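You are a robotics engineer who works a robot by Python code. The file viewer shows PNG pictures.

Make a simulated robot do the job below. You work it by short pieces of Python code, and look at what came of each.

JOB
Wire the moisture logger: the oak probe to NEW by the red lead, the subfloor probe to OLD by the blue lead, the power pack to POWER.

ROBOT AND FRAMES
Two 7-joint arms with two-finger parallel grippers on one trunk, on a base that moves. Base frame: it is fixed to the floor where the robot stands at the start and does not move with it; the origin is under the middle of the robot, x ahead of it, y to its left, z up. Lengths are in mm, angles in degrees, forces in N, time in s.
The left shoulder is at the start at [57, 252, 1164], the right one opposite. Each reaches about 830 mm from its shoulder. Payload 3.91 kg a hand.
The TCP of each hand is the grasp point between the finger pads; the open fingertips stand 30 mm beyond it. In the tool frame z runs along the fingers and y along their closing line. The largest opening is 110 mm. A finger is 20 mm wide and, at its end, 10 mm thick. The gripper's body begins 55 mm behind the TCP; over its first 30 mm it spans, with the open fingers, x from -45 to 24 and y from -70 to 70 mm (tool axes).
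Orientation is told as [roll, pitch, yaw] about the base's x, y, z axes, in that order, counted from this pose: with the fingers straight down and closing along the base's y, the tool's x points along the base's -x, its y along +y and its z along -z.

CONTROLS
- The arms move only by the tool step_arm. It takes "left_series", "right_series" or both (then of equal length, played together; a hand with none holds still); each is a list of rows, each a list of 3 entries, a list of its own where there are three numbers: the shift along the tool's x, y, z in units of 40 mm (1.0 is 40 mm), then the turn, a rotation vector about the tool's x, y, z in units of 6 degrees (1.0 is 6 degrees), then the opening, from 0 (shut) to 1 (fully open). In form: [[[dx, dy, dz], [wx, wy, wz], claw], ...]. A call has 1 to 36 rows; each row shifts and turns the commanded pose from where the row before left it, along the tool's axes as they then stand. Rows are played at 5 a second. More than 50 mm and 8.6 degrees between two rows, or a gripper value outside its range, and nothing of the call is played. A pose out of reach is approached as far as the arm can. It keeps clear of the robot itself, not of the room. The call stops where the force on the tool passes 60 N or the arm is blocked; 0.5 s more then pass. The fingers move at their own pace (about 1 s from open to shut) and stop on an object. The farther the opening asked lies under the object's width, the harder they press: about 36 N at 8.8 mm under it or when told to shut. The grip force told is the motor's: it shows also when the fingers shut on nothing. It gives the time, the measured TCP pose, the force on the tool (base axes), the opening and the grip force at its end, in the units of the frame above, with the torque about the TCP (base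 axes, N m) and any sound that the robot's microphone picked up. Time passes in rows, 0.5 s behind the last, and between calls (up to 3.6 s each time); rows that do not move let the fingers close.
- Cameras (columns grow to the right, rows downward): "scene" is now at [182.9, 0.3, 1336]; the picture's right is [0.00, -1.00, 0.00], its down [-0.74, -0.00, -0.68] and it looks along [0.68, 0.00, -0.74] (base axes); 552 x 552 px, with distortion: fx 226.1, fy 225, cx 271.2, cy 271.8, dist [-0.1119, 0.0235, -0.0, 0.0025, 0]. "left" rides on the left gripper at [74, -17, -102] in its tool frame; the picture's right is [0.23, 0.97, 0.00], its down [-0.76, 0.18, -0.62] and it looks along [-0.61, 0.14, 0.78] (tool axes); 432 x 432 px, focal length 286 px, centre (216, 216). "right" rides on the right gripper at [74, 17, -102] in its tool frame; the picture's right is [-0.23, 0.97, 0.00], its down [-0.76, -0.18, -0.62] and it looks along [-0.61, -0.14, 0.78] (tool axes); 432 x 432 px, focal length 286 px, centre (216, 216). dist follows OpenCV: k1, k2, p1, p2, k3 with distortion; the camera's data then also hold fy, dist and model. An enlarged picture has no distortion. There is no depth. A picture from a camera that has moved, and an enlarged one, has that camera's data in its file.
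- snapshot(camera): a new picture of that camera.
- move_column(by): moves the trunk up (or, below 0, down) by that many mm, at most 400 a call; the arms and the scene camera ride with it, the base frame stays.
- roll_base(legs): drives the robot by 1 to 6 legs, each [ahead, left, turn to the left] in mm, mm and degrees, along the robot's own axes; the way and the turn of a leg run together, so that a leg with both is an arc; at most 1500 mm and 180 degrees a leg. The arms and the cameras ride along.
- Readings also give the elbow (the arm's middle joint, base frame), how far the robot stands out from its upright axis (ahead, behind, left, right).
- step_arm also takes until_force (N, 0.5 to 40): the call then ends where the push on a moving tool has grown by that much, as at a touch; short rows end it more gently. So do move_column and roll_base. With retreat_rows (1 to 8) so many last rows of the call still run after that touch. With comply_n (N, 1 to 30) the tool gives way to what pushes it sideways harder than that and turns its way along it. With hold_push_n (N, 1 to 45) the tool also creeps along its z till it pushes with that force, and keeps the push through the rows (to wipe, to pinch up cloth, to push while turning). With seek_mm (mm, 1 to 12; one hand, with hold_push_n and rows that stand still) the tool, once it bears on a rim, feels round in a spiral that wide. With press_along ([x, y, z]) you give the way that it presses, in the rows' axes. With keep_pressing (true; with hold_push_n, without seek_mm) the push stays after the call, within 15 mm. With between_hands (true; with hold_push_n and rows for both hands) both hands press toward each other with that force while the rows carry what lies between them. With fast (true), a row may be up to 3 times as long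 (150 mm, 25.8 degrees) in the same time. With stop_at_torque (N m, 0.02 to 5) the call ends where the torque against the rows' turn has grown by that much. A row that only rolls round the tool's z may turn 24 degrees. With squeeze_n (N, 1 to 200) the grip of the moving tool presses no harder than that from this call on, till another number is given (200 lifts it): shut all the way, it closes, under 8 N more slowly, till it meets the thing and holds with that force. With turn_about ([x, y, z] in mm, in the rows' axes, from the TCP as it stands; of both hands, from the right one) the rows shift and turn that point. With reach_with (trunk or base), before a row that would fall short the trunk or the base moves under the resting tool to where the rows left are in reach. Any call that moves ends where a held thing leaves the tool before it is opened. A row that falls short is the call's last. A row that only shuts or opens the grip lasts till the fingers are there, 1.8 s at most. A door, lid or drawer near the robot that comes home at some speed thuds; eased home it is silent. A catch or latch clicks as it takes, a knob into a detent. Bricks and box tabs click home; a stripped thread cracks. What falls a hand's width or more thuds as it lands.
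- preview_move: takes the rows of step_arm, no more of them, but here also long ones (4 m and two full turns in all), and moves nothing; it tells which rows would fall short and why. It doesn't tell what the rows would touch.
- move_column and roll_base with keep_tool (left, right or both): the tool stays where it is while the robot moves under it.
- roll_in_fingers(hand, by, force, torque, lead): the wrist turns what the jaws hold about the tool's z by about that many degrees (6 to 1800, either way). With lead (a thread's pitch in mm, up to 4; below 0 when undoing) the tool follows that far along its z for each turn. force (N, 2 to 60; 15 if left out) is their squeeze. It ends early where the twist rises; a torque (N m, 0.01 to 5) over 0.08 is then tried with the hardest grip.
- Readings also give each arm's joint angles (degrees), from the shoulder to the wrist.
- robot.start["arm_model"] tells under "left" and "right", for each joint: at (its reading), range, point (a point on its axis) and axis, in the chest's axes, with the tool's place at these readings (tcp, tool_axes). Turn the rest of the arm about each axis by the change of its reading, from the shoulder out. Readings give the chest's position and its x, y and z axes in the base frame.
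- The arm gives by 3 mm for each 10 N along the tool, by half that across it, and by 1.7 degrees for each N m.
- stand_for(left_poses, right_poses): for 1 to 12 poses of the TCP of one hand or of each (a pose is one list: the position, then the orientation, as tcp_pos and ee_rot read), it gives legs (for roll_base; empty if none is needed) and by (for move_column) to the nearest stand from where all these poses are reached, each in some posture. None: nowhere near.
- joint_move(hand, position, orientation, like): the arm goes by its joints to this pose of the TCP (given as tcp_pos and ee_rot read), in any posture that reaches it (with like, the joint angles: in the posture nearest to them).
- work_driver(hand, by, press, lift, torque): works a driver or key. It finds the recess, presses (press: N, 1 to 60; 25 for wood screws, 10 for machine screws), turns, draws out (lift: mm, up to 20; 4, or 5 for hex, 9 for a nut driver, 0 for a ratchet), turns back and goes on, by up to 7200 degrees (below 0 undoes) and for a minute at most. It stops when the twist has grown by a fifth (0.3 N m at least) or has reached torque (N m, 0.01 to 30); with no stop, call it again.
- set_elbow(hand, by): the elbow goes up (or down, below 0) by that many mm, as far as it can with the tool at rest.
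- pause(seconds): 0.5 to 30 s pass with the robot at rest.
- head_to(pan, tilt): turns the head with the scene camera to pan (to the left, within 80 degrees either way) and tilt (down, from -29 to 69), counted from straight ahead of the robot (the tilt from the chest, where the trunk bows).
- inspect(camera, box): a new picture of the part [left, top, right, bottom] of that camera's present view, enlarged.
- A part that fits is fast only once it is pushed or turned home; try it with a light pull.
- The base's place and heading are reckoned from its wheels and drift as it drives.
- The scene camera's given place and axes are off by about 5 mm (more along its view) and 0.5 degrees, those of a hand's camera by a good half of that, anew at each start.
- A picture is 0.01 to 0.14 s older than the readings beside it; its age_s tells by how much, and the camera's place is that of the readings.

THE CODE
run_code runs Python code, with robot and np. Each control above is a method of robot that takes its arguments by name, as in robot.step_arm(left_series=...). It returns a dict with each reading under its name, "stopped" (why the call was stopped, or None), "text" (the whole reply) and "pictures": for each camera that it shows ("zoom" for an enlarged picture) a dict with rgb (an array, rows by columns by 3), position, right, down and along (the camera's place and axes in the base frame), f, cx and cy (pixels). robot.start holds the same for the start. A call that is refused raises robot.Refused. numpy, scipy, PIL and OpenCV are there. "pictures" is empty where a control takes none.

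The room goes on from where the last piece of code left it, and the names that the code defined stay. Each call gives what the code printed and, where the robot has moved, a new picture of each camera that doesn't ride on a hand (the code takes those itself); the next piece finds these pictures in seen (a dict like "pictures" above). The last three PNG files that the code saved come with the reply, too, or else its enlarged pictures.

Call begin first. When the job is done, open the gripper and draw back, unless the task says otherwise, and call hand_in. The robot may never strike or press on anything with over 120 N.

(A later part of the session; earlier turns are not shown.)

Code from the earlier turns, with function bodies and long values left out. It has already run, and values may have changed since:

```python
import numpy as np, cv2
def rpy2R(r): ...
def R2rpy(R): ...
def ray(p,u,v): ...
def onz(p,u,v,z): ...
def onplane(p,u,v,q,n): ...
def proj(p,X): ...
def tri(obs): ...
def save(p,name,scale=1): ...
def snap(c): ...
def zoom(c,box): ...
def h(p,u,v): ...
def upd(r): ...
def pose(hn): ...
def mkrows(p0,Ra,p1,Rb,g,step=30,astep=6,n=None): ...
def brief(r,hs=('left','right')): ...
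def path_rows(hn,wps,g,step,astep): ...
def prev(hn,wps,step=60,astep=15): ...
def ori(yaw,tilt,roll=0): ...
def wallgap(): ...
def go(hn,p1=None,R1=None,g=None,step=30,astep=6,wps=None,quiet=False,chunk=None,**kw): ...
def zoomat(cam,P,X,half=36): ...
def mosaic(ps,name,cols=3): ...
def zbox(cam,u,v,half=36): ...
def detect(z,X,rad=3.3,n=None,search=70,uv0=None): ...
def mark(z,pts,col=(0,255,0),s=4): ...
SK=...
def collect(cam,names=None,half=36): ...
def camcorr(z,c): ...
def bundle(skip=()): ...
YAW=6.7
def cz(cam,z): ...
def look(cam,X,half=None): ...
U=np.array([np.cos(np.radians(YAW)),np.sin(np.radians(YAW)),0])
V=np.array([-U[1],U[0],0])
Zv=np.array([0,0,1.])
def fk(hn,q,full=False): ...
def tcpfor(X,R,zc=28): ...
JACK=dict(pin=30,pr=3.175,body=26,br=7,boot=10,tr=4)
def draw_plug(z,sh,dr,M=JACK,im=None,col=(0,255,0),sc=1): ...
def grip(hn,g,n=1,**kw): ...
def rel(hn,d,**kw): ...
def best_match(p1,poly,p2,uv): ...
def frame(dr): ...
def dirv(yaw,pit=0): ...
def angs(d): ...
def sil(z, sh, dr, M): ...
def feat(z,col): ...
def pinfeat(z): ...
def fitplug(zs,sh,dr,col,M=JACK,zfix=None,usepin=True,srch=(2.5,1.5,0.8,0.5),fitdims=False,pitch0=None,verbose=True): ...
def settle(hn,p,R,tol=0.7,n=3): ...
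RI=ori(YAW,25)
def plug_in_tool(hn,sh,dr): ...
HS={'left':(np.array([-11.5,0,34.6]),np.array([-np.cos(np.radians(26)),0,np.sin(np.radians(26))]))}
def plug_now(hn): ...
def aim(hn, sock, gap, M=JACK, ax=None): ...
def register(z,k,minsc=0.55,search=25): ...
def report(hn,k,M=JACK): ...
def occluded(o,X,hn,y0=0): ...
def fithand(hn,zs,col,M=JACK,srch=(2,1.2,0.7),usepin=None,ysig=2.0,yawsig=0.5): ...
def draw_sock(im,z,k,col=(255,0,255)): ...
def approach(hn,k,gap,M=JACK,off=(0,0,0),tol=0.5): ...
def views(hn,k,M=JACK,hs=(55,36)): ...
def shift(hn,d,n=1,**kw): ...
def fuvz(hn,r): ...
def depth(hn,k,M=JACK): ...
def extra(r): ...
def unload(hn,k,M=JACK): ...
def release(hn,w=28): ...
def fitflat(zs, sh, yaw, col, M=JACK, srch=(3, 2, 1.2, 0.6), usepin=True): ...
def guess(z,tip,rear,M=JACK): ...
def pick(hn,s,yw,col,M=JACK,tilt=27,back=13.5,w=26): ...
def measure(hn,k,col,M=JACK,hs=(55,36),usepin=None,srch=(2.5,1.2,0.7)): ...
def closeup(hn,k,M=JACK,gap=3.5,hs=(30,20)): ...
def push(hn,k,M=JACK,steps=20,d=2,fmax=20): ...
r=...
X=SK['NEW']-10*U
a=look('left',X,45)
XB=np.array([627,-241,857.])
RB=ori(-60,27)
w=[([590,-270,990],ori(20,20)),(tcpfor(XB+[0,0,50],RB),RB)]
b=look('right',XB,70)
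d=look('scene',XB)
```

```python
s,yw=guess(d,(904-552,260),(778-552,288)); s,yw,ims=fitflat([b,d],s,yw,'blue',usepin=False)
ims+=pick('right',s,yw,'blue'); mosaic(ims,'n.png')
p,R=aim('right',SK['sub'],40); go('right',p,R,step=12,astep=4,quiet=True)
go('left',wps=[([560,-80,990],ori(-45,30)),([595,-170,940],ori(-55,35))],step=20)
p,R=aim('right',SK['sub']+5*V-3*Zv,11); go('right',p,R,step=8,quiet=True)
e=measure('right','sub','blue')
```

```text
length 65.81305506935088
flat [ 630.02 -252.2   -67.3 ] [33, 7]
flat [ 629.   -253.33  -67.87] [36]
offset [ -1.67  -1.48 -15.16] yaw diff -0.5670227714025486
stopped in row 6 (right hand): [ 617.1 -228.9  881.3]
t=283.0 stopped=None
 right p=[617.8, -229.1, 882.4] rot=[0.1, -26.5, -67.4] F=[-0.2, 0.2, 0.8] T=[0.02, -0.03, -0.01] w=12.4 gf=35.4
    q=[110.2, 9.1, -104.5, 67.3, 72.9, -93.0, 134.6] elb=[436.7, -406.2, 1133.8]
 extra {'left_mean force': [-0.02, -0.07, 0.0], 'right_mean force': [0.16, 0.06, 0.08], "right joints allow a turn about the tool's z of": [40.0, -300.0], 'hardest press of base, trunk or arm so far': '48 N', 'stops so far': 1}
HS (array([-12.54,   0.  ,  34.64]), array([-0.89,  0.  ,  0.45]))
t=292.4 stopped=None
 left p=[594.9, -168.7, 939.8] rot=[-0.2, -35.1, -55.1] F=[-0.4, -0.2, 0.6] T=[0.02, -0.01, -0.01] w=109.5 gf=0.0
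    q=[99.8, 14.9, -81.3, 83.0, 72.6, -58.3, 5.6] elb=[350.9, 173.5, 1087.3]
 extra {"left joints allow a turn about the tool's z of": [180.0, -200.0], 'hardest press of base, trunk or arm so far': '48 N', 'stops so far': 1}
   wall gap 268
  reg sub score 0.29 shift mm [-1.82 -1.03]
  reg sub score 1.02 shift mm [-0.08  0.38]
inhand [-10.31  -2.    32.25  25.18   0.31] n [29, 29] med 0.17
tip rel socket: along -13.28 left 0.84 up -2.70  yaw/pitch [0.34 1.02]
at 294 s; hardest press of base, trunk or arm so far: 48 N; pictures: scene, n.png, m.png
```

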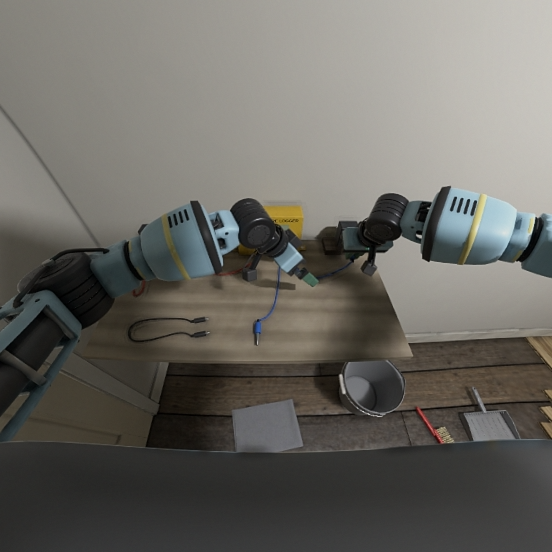

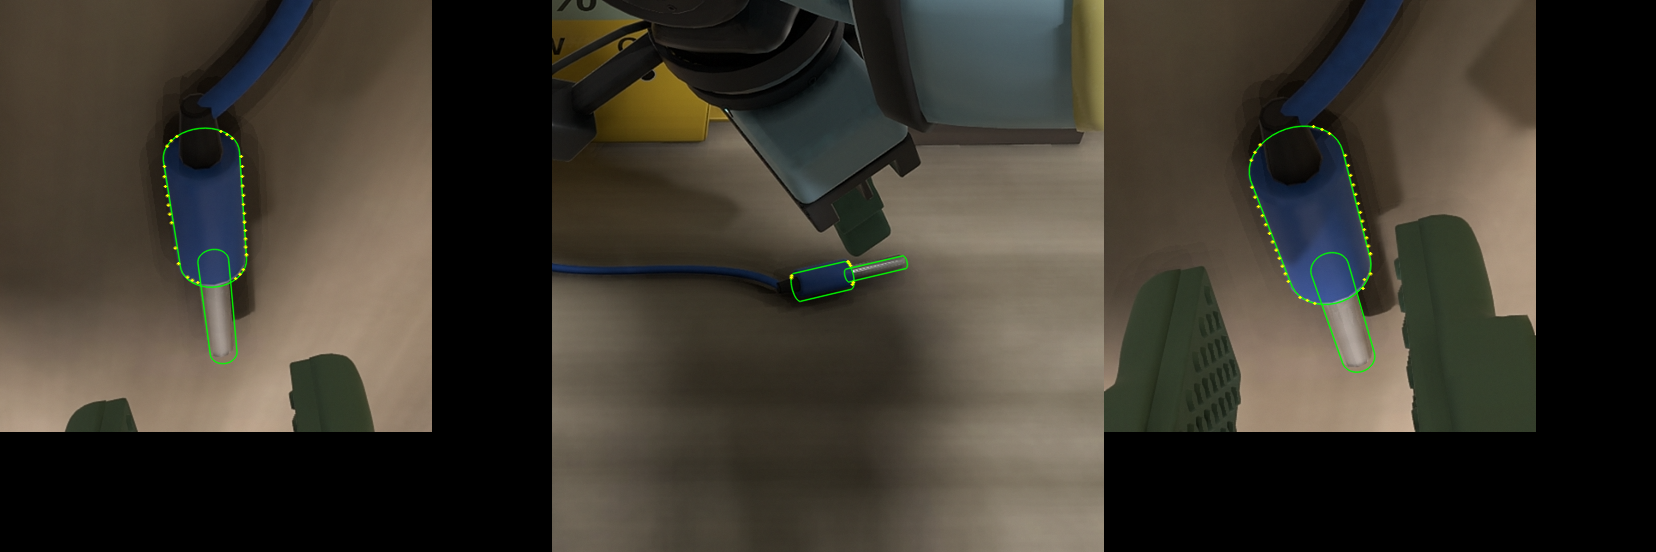

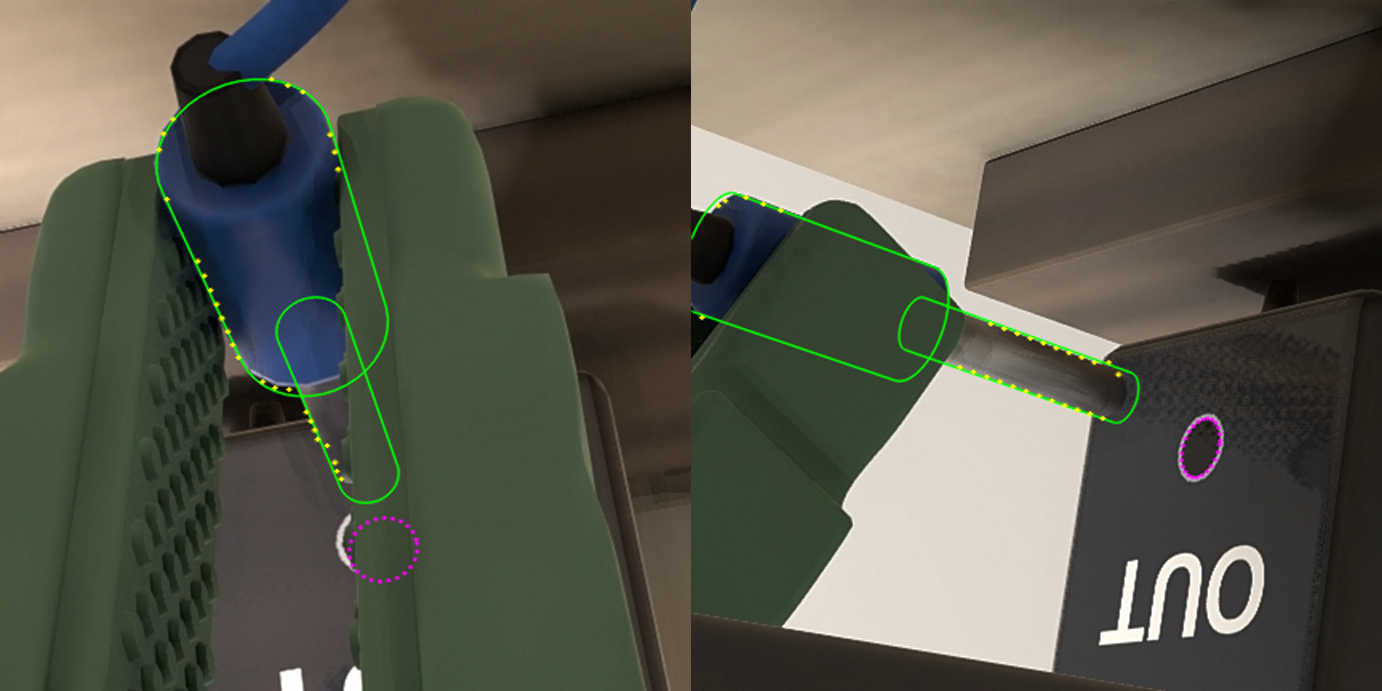

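```python
shift('right',6.5*V+3*U,n=3)
e=measure('right','sub','blue',hs=(55,40))
```

```text
reg sub score 1.02 shift mm [-0.02 -0.3 ]
  reg sub score 1.07 shift mm [-0.07  0.4 ]
inhand [-11.49  -1.56  33.26  25.45   0.02] n [27, 29] med 0.16
tip rel socket: along -7.77 left 8.62 up -2.73  yaw/pitch [0.05 0.75]
at 296 s; hardest press of base, trunk or arm so far: 48 N; pictures: scene, m.png
```

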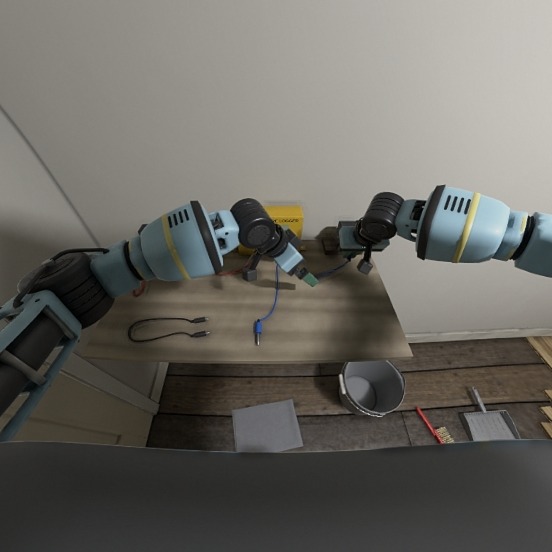

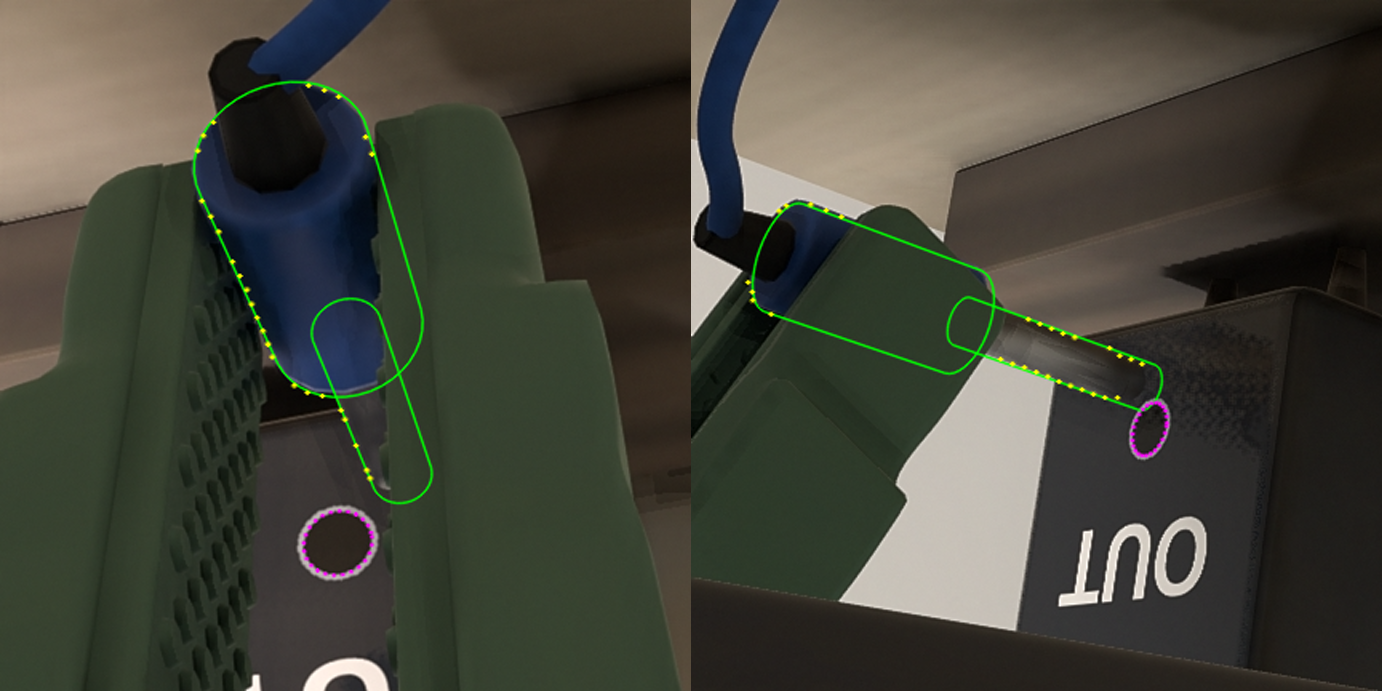

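```python
shift('right',-8.6*V+2.8*Zv+4.2*U,n=4); upd(robot.pause(seconds=0.8))
a,b=closeup('right','sub')
```

```text
reg sub score 0.88 shift mm [-0.03  0.4 ]
at 298 s; hardest press of base, trunk or arm so far: 48 N; pictures: scene, n.png
```

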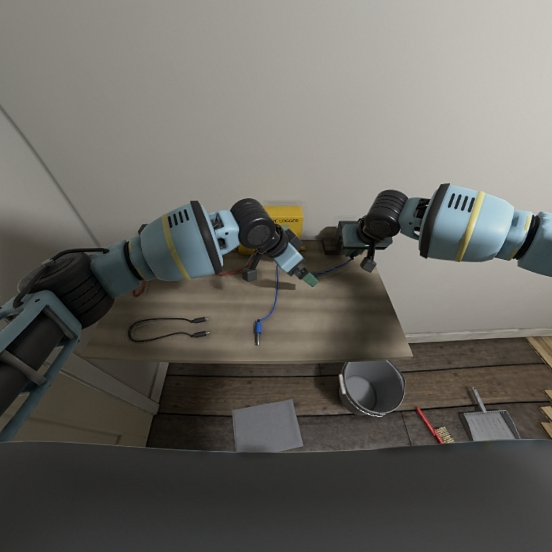

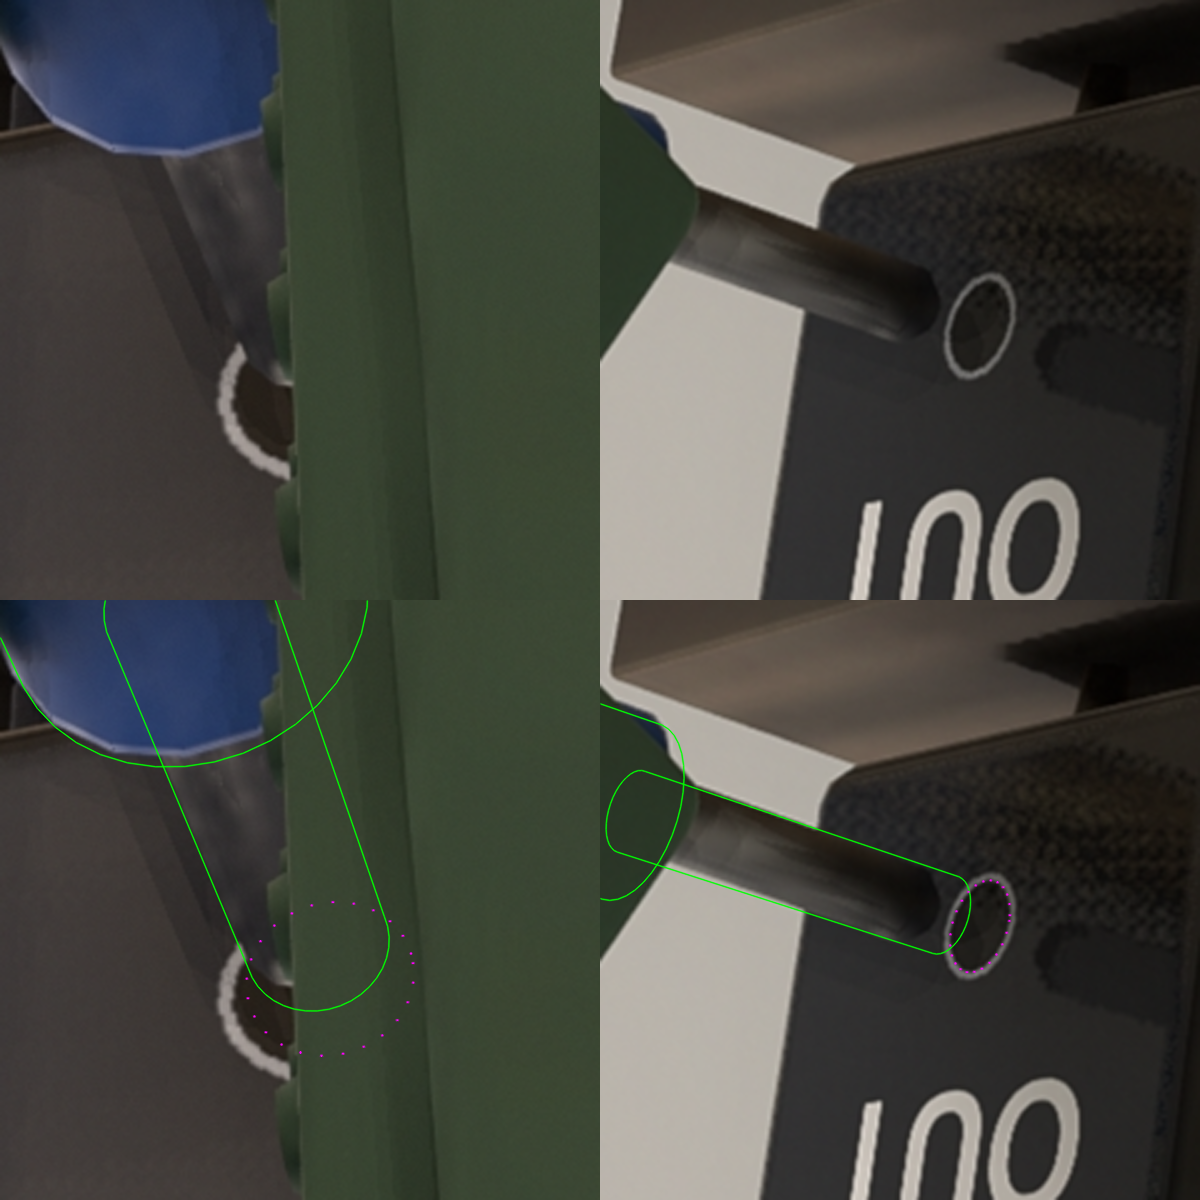

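```python
shift('right',-0.7*V+0.3*Zv)
r=shift('right',15*U,n=15,until_force=4); print(r['stopped'],depth('right','sub'),fuvz('right',r))
if not r['stopped']: r=push('right','sub',fmax=18)
a,b,d=views('right','sub'); mosaic([a,b],'n.png')
```

```text
None [10.27  0.37 -1.32] [-1.55 -0.32 -2.  ]
depth [12.11  0.15 -1.31] F [-2.62 -0.9  -3.7 ] T [-0.02, 0.24, 0.02] w 12.4 {} 
depth [14.35 -0.51 -0.61] F [-3.42 -0.   -3.5 ] T [-0.04, 0.27, -0.03] w 12.4 {} 
depth [15.8   0.96 -0.82] F [-2.64 -1.9  -0.5 ] T [-0.06, 0.17, -0.06] w 12.4 {} 
depth [18.47 -0.88 -0.93] F [-3.59 -0.58 -1.1 ] T [-0.07, 0.11, -0.07] w 12.4 {} 
depth [19.49  0.5  -0.32] F [-2.36  0.48 -2.  ] T [0.0, 0.22, 0.04] w 12.4 {} 
depth [19.88  0.64 -0.71] F [-6.57 -0.23 -2.2 ] T [-0.04, 0.21, 0.0] w 12.4 {} 
depth [19.66  0.79 -1.2 ] F [-8.54 -0.71 -3.  ] T [-0.04, 0.29, -0.01] w 12.4 {} 
depth [22.28  0.19 -0.8 ] F [-11.95  -1.42  -1.6 ] T [-0.09, 0.39, -0.02] w 12.4 {} 
depth [24.74 -0.52 -0.2 ] F [-8.9  -1.17 -0.7 ] T [-0.02, 0.3, 0.01] w 12.4 {} 
depth [26.63  0.23 -0.91] F [-8.63 -0.6  -0.8 ] T [-0.06, 0.28, 0.03] w 12.4 {} 
depth [27.72  0.1  -0.41] F [-9.13 -0.54  0.  ] T [-0.04, 0.3, 0.01] w 12.4 {} 
depth [29.75  0.19  0.19] F [-9.29 -1.12 -1.6 ] T [-0.08, 0.28, -0.08] w 12.4 {} 
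depth [33.39 -0.66 -0.6 ] F [-10.78  -1.75  -2.2 ] T [-0.08, 0.39, -0.03] w 12.4 {'heard': 'snap'} 
depth [33.32 -0.62 -0.68] F [-16.42  -2.6   -1.3 ] T [-0.12, 0.4, 0.0] w 12.4 {} 
depth [33.42 -0.74 -0.67] F [-21.87  -1.06  -1.  ] T [-0.13, 0.44, 0.01] w 12.4 {}
at 314 s; hardest press of base, trunk or arm so far: 48 N; pictures: scene, n.png
```

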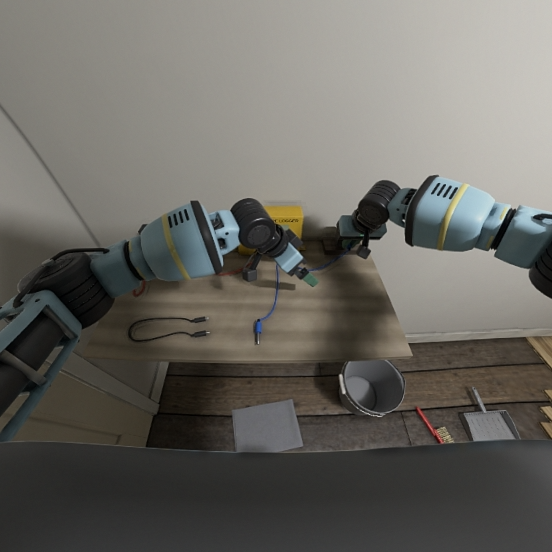

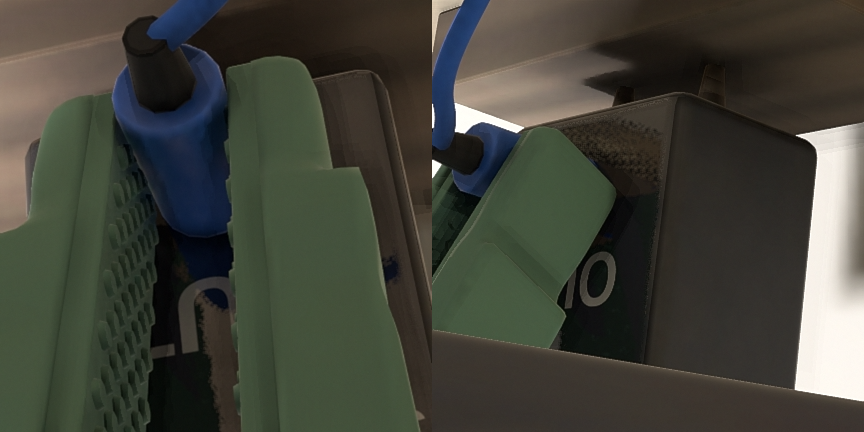

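```python
unload('right','sub'); release('right'); upd(robot.pause(seconds=0.5))
X=SK['sub']-10*U
a=look('left',X,36); b=look('right',X,45)
go('left',wps=[([570,-90,1000],ori(-45,30)),([540,90,1020],ori(-45,20))],step=25,quiet=True)
go('right',[540,-330,1020],ori(50,15),step=20,quiet=True); upd(robot.pause(seconds=0.5))
d=look('scene',[570,-170,860],85); e=look('scene',[455,-90,857])
mosaic([a,b],'m.png'); mosaic([d,e],'n.png')
```

```text
F [-20.18  -1.34  -1.68] depth [33.42 -0.66 -0.68] {}
F [-16.73  -1.01  -1.43] depth [33.46 -0.66 -0.58] {}
F [-10.22  -0.45  -2.39] depth [33.44 -0.75 -0.59] {}
F [-7.76  1.12 -0.97] depth [33.46 -0.76 -0.41] {}
F [-3.08  1.62 -1.71] depth [33.48 -0.77 -0.32] {}
F [-0.78  0.25 -0.92] depth [33.33 -1.   -0.42] {}
t=320.0 stopped=None
 right p=[717.0, -323.5, 924.8] rot=[0.1, -26.2, 6.4] F=[0.3, 0.5, -1.1] T=[0.01, 0.0, 0.02] w=27.6 gf=0.0
    q=[115.7, 32.5, -105.0, 75.7, 74.4, -58.3, 50.7] elb=[413.9, -540.8, 1162.5]
 extra {'left_mean force': [0.17, 0.06, -0.17], 'right_mean force': [-0.59, -0.12, -0.32], "right joints allow a turn about the tool's z of": [120.0, -220.0], 'hardest press of base, trunk or arm so far': '48 N', 'stops so far': 1}
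{}
{} None
t=322.7 stopped=None
 right p=[666.0, -328.9, 983.5] rot=[0.3, -26.3, 6.4] F=[1.0, -0.4, -0.3] T=[0.02, -0.02, -0.01] w=27.6 gf=0.0
    q=[123.6, 39.8, -104.6, 92.1, 74.7, -65.5, 57.6] elb=[396.0, -579.8, 1194.2]
 extra {"right joints allow a turn about the tool's z of": [120.0, -230.0], 'hardest press of base, trunk or arm so far': '48 N', 'stops so far': 1}
at 329 s; hardest press of base, trunk or arm so far: 48 N; pictures: scene, m.png, n.png
```

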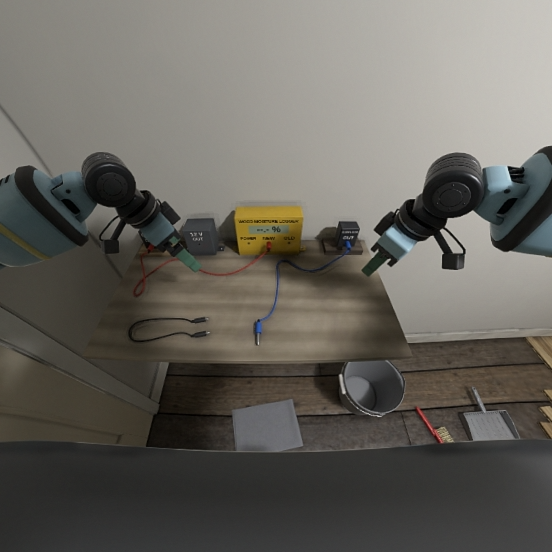

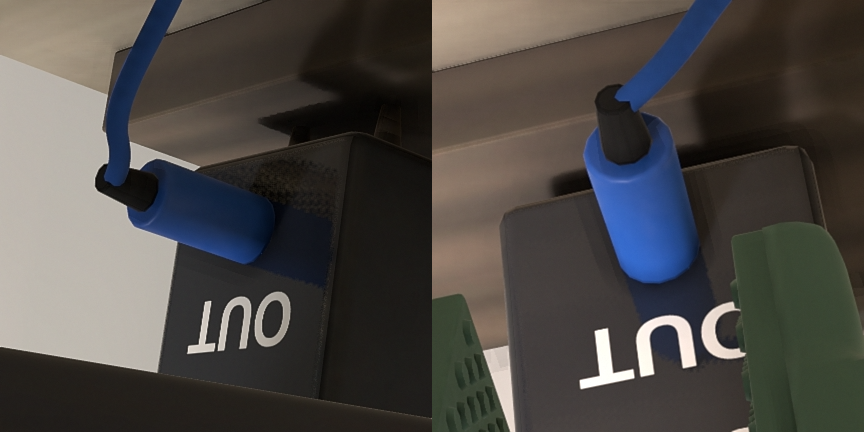

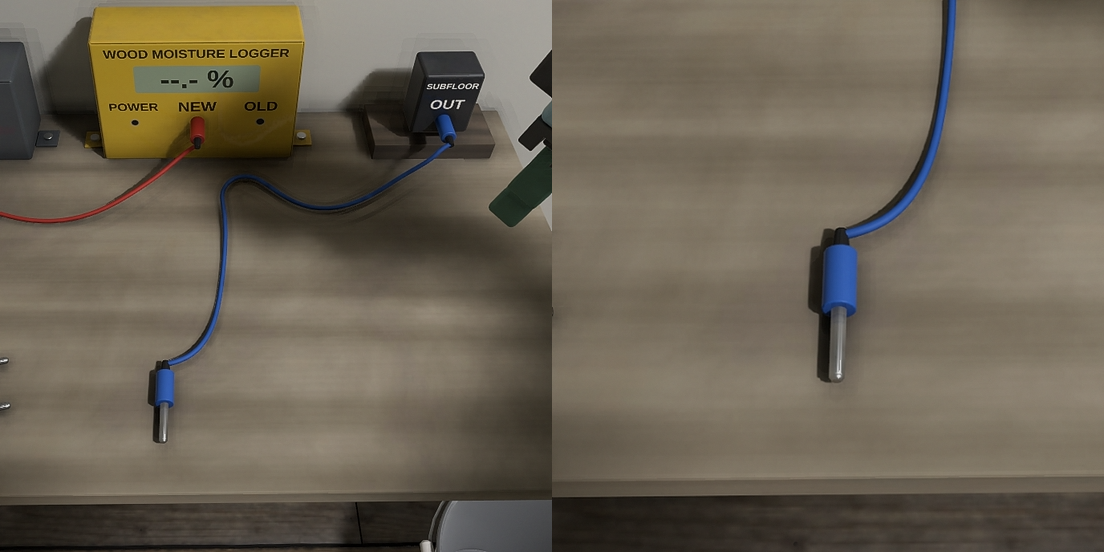

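```python
s,yw=guess(e,(836-552,381),(841-552,229)); s,yw,ims=fitflat([e],s,yw,'blue'); yw%=360
XB=s-13.5*dirv(yw); RB=ori(yw,27)
w=[([490,-200,1000],ori(120,10)),(tcpfor(XB+[0,0,50],RB),RB)]
prev('right',w+[(tcpfor(XB,RB),RB),(tcpfor(XB+[0,0,50],RB),RB),([480,-130,950],ori(97,27)),([560,-170,940],RI),(tcpfor(SK['OLD']-13*U,RI),RI)])
```

```text
length 66.36074778656379
flat [ 438.47  -95.8  -172.98] [58]
29 rows: every row is in reach
at 329 s; hardest press of base, trunk or arm so far: 48 N; pictures: scene
```

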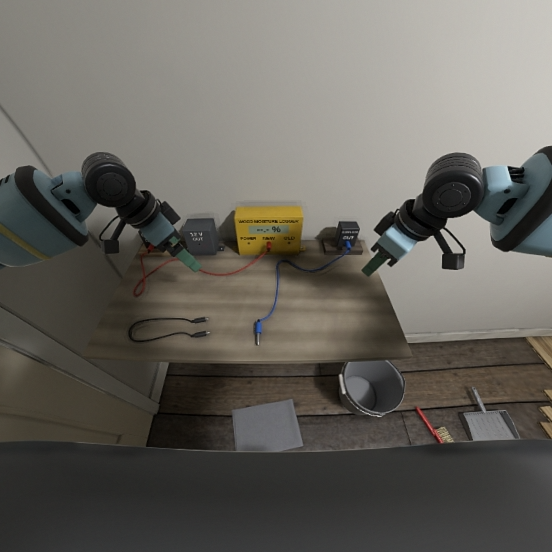

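```python
go('left',[570,140,1030],ori(-45,20),step=20,quiet=True)
go('right',wps=w,g=26/110,step=20,quiet=True)
ims=pick('right',s,yw,'blue')
go('right',wps=[([490,-115,945],ori(125,27)),([520,-150,945],ori(65,27)),([580,-165,935],ori(YAW,27))],step=10,astep=5)
upd(robot.pause(seconds=0.5))
mosaic(ims+[snap('right'),snap('left')],'m.png')
```

```text
flat [438.06 -91.09 187.94] [30]
offset [ -0.56   4.08 -15.75] yaw diff 0.9449264655768275
stopped in row 6 (right hand): [463.6 -86.7 882. ]
t=340.3 stopped=None
 right p=[463.0, -86.8, 882.4] rot=[0.1, -27.0, -173.0] F=[0.8, -0.4, -1.1] T=[0.01, -0.01, 0.0] w=12.8 gf=36.1
    q=[105.0, -0.4, -96.4, 63.0, 108.8, -92.7, -117.4] elb=[422.3, -350.6, 1106.4]
 extra {'left_mean force': [0.04, -0.16, 0.02], 'right_mean force': [-0.03, -0.16, -0.21], "right joints allow a turn about the tool's z of": [310.0, -50.0], 'hardest press of base, trunk or arm so far': '48 N', 'stops so far': 1}
HS (array([-10.99,   0.  ,  34.11]), array([-0.89,  0.  ,  0.45]))
t=350.3 stopped=None
 right p=[579.5, -165.1, 936.0] rot=[0.0, -27.0, 6.3] F=[-0.7, -1.0, -0.4] T=[0.0, -0.02, 0.01] w=12.8 gf=35.7
    q=[115.4, 20.2, -101.9, 97.5, 62.5, -74.2, 84.2] elb=[431.6, -469.5, 1170.3]
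 extra {"right joints allow a turn about the tool's z of": [150.0, -260.0], 'hardest press of base, trunk or arm so far': '48 N', 'stops so far': 1}
at 351 s; hardest press of base, trunk or arm so far: 48 N; pictures: scene, m.png
```

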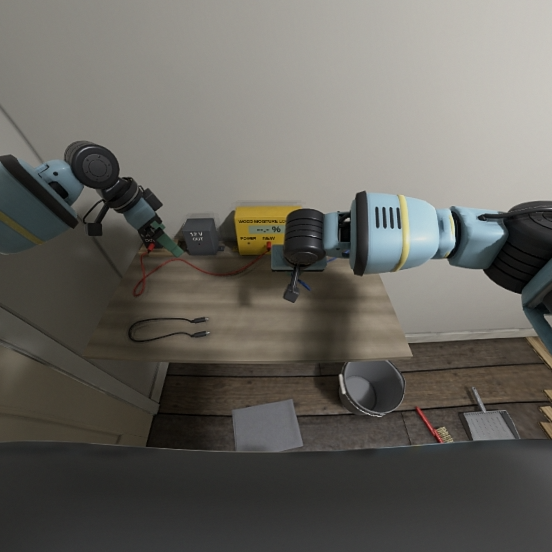

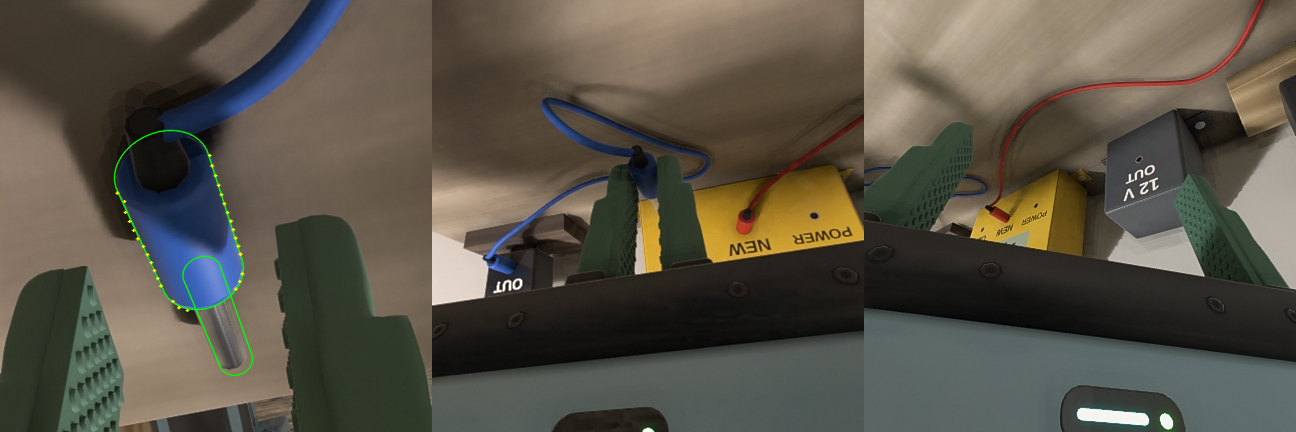

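```python
HS['right'][0][1]=-1.5
p,R=aim('right',SK['OLD']+8*V-3*Zv,10); go('right',p,R,step=10,quiet=True)
go('left',[595,-10,945],ori(-55,34),step=20,quiet=True)
e=measure('right','OLD','blue',hs=(55,40))
```

```text
reg OLD score 0.79 shift mm [-0.08 -0.17]
  reg OLD score 1.03 shift mm [0.01 0.68]
inhand [-13.29  -2.49  33.9   26.73   1.12] n [25, 34] med 0.07
tip rel socket: along -9.02 left 8.00 up -3.39  yaw/pitch [1.42 0.67]
at 356 s; hardest press of base, trunk or arm so far: 48 N; pictures: scene, m.png
```

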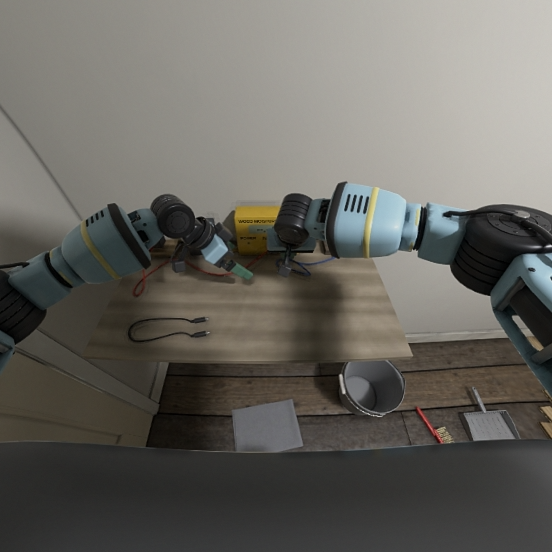

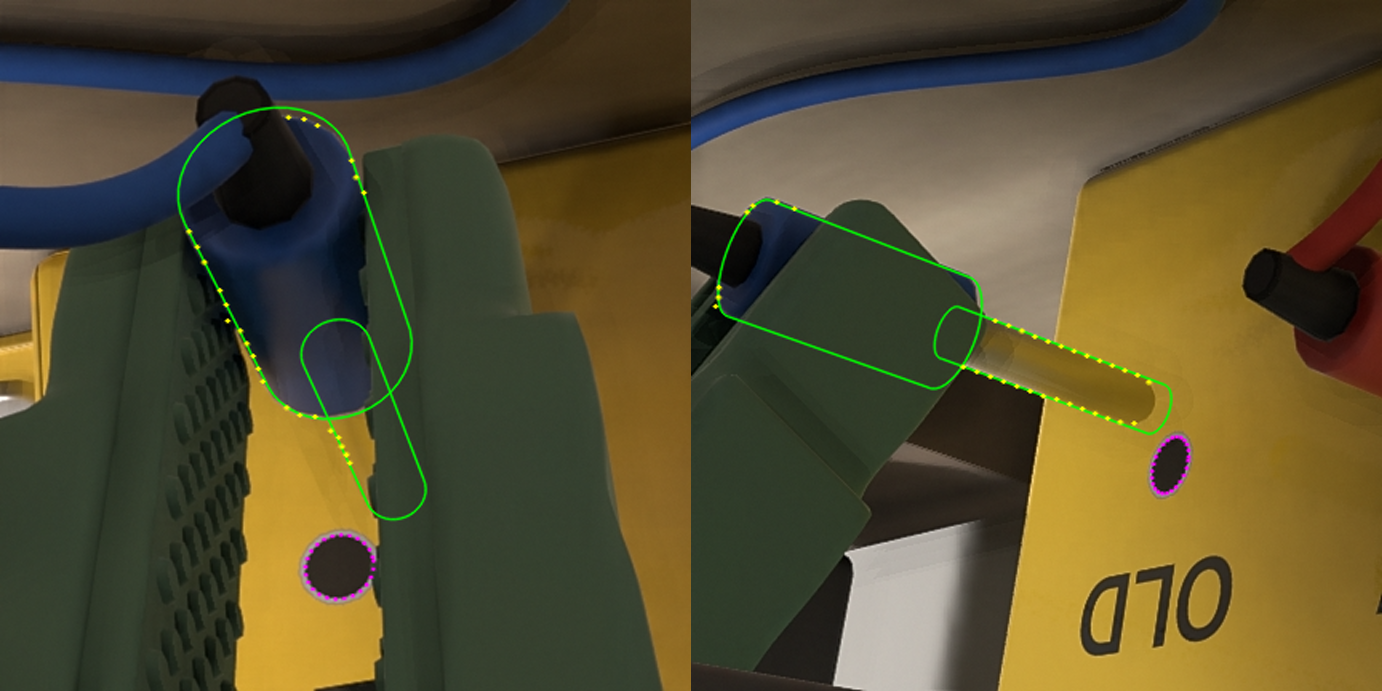

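```python
shift('right',-7.8*V+3.3*Zv+6*U,n=4); upd(robot.pause(seconds=0.8))
a,b=closeup('right','OLD')
```

```text
reg OLD score 0.91 shift mm [0.04 0.64]
at 359 s; hardest press of base, trunk or arm so far: 48 N; pictures: scene, n.png
```

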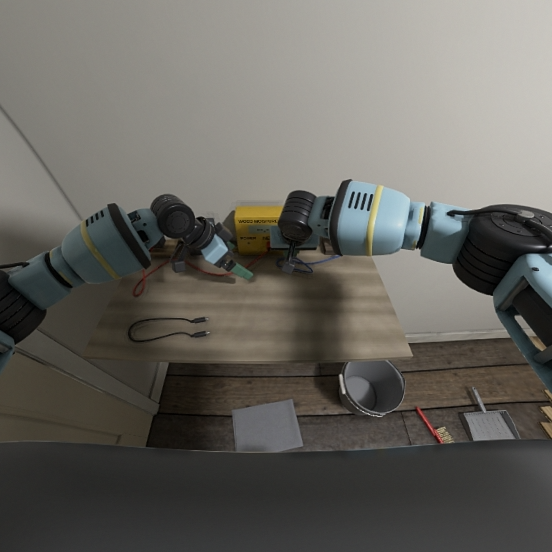

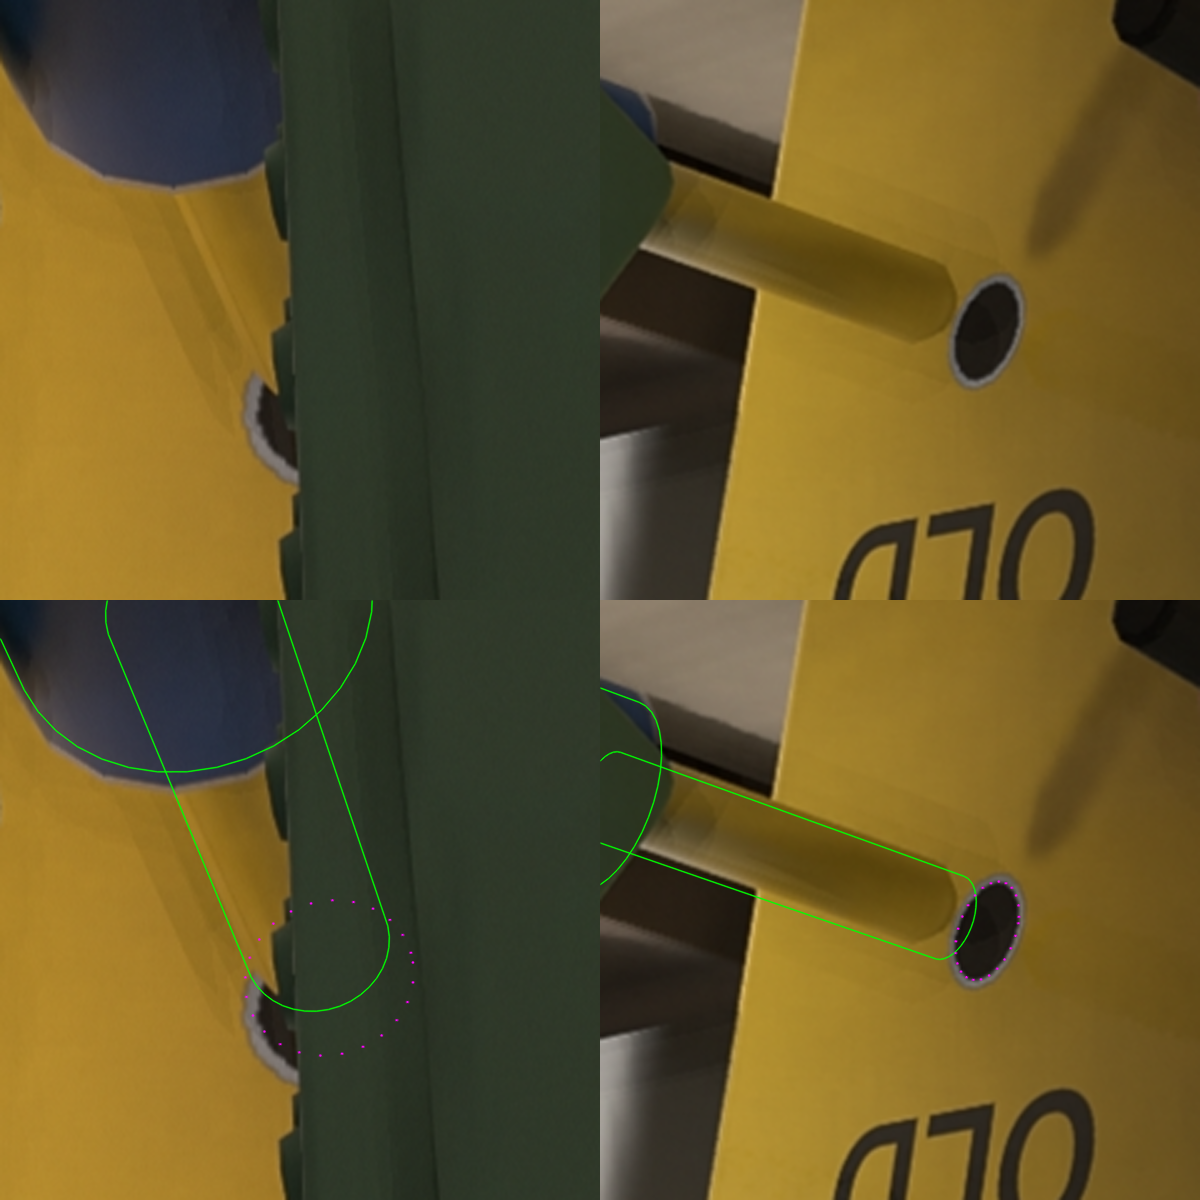

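```python
shift('right',0.4*Zv-0.1*V)
r=shift('right',15*U,n=15,until_force=4); print(r['stopped'],depth('right','OLD'),fuvz('right',r))
if not r['stopped']: r=push('right','OLD',fmax=18)
a,b,d=views('right','OLD'); mosaic([a,b],'n.png')
```

```text
None [13.41 -0.1   0.6 ] [-1.58  1.09  2.5 ]
depth [13.73  1.27  0.7 ] F [-3.53  0.82  2.2 ] T [0.02, -0.05, 0.01] w 12.8 {} 
depth [17.04 -0.13  0.5 ] F [-2.41  0.89  2.5 ] T [0.02, -0.07, 0.04] w 12.8 {} 
depth [16.98  1.09  1.9 ] F [-2.69  0.22  1.9 ] T [-0.03, -0.01, 0.03] w 12.8 {} 
depth [19.93  0.12  1.11] F [-3.32  1.7   1.1 ] T [0.04, 0.04, 0.13] w 12.8 {} 
depth [21.52 -0.45  1.01] F [-6.05 -0.09  0.8 ] T [-0.02, 0.09, -0.02] w 12.8 {} 
depth [23.16 -0.14  0.11] F [-9.25  0.08  1.8 ] T [-0.07, 0.12, -0.02] w 12.8 {} 
depth [23.26  0.23  1.61] F [-11.28   0.82   1.5 ] T [0.02, 0.12, 0.04] w 12.8 {} 
depth [26.3  -0.3  -0.59] F [-8.71 -1.29  1.1 ] T [-0.03, 0.15, -0.02] w 12.8 {} 
depth [27.47  0.18  0.62] F [-9.29  0.59  1.2 ] T [-0.02, 0.17, -0.06] w 12.8 {} 
depth [28.03  0.62  0.72] F [-9.05 -1.65  0.7 ] T [-0.08, 0.17, -0.07] w 12.8 {} 
depth [30.68  0.59  1.61] F [-9.1  -1.15  1.2 ] T [-0.03, 0.17, -0.06] w 12.8 {} 
depth [32.39 -0.32  1.11] F [-11.01  -0.32   1.5 ] T [-0.03, 0.15, -0.03] w 12.8 {'heard': 'snap'} 
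depth [32.45 -0.25  1.11] F [-15.46   0.41   0.9 ] T [-0.04, 0.26, -0.03] w 12.8 {} 
depth [32.46 -0.16  1.01] F [-18.1   -0.69   0.4 ] T [0.0, 0.25, -0.05] w 12.8 {}
at 373 s; hardest press of base, trunk or arm so far: 48 N; pictures: scene, n.png
```

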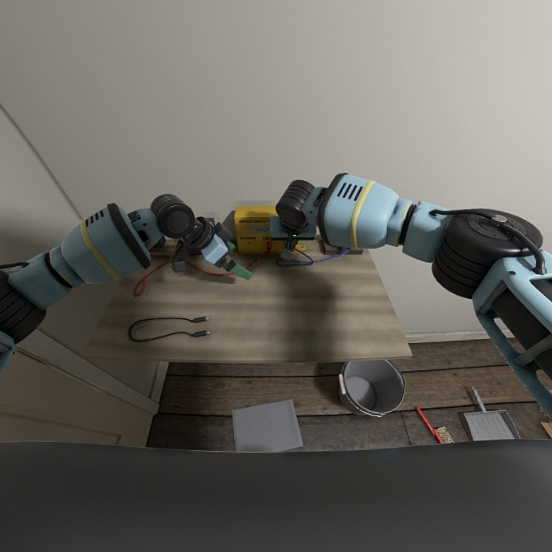

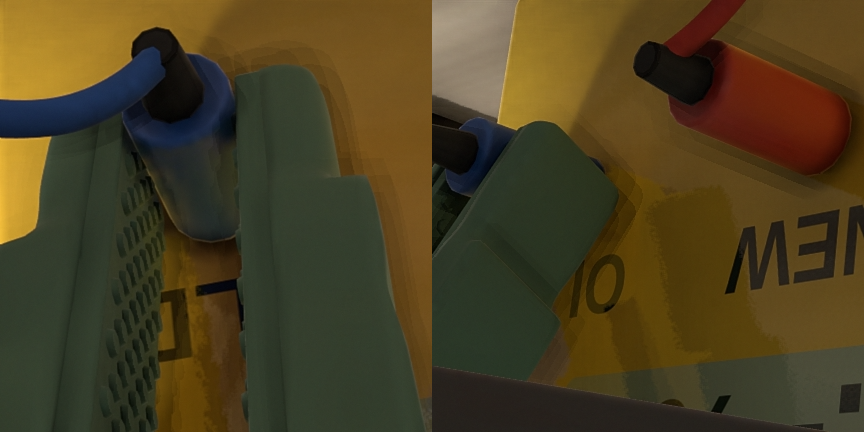

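```python
unload('right','OLD'); release('right'); upd(robot.pause(seconds=0.5))
X=SK['OLD']-10*U
a=look('left',X,40); b=look('right',X,45)
go('right',[540,-300,1020],ori(50,15),step=20,g=1.0,quiet=True)
XK=np.array([455.8,52.6,856]); RK=ori(-71,27)
go('left',tcpfor(XK+[0,0,60],RK),RK,g=25/110,step=20); upd(robot.pause(seconds=0.5))
d=look('scene',[640,-120,870],85); e=look('scene',[440,45,857]); k=look('left',XK+[-18,-5,0],80); kr=look('right',XK+[-18,-5,0],36)
mosaic([a,b,d],'m.png'); mosaic([k,e,kr],'n.png')
```

```text
F [-18.62  -1.38   1.44] depth [32.47 -0.06  1.01] {}
F [-13.45   0.06   0.83] depth [32.4  -0.15  1.01] {}
F [-8.91  0.05  0.83] depth [32.49 -0.15  1.11] {}
F [-3.53  3.11 -1.39] depth [32.46 -0.17  1.2 ] {}
F [-1.91  2.3  -2.16] depth [32.5  -0.25  1.21] {}
t=378.3 stopped=None
 right p=[694.8, -150.2, 926.7] rot=[0.2, -27.2, 6.4] F=[-0.3, 1.2, 0.5] T=[-0.01, 0.01, 0.0] w=27.6 gf=0.0
    q=[112.1, 9.8, -99.7, 64.0, 68.6, -65.4, 61.7] elb=[433.6, -409.3, 1145.2]
 extra {'left_mean force': [-0.13, 0.1, -0.25], 'right_mean force': [-0.81, 0.58, -0.63], "right joints allow a turn about the tool's z of": [150.0, -230.0], 'hardest press of base, trunk or arm so far': '48 N', 'stops so far': 1}
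{}
{} None
t=380.9 stopped=None
 right p=[642.7, -156.4, 987.1] rot=[0.2, -27.3, 6.5] F=[0.8, -0.1, -0.9] T=[0.02, 0.02, -0.01] w=27.6 gf=0.1
    q=[118.9, 16.0, -98.5, 81.7, 69.9, -73.1, 70.6] elb=[431.7, -450.2, 1187.4]
 extra {"right joints allow a turn about the tool's z of": [150.0, -240.0], 'hardest press of base, trunk or arm so far': '48 N', 'stops so far': 1}
t=385.8 stopped=None
 left p=[449.9, 64.2, 943.3] rot=[0.1, -27.3, -71.0] F=[0.6, 0.9, -0.2] T=[0.0, 0.01, -0.02] w=24.4 gf=0.1
    q=[95.3, 57.7, -76.0, 116.4, 89.9, -67.0, -22.2] elb=[204.1, 368.1, 1102.7]
 extra {"left joints allow a turn about the tool's z of": [150.0, -190.0], 'hardest press of base, trunk or arm so far': '48 N', 'stops so far': 1}
   wall gap 56
at 386 s; hardest press of base, trunk or arm so far: 48 N; pictures: scene, m.png, n.png
```

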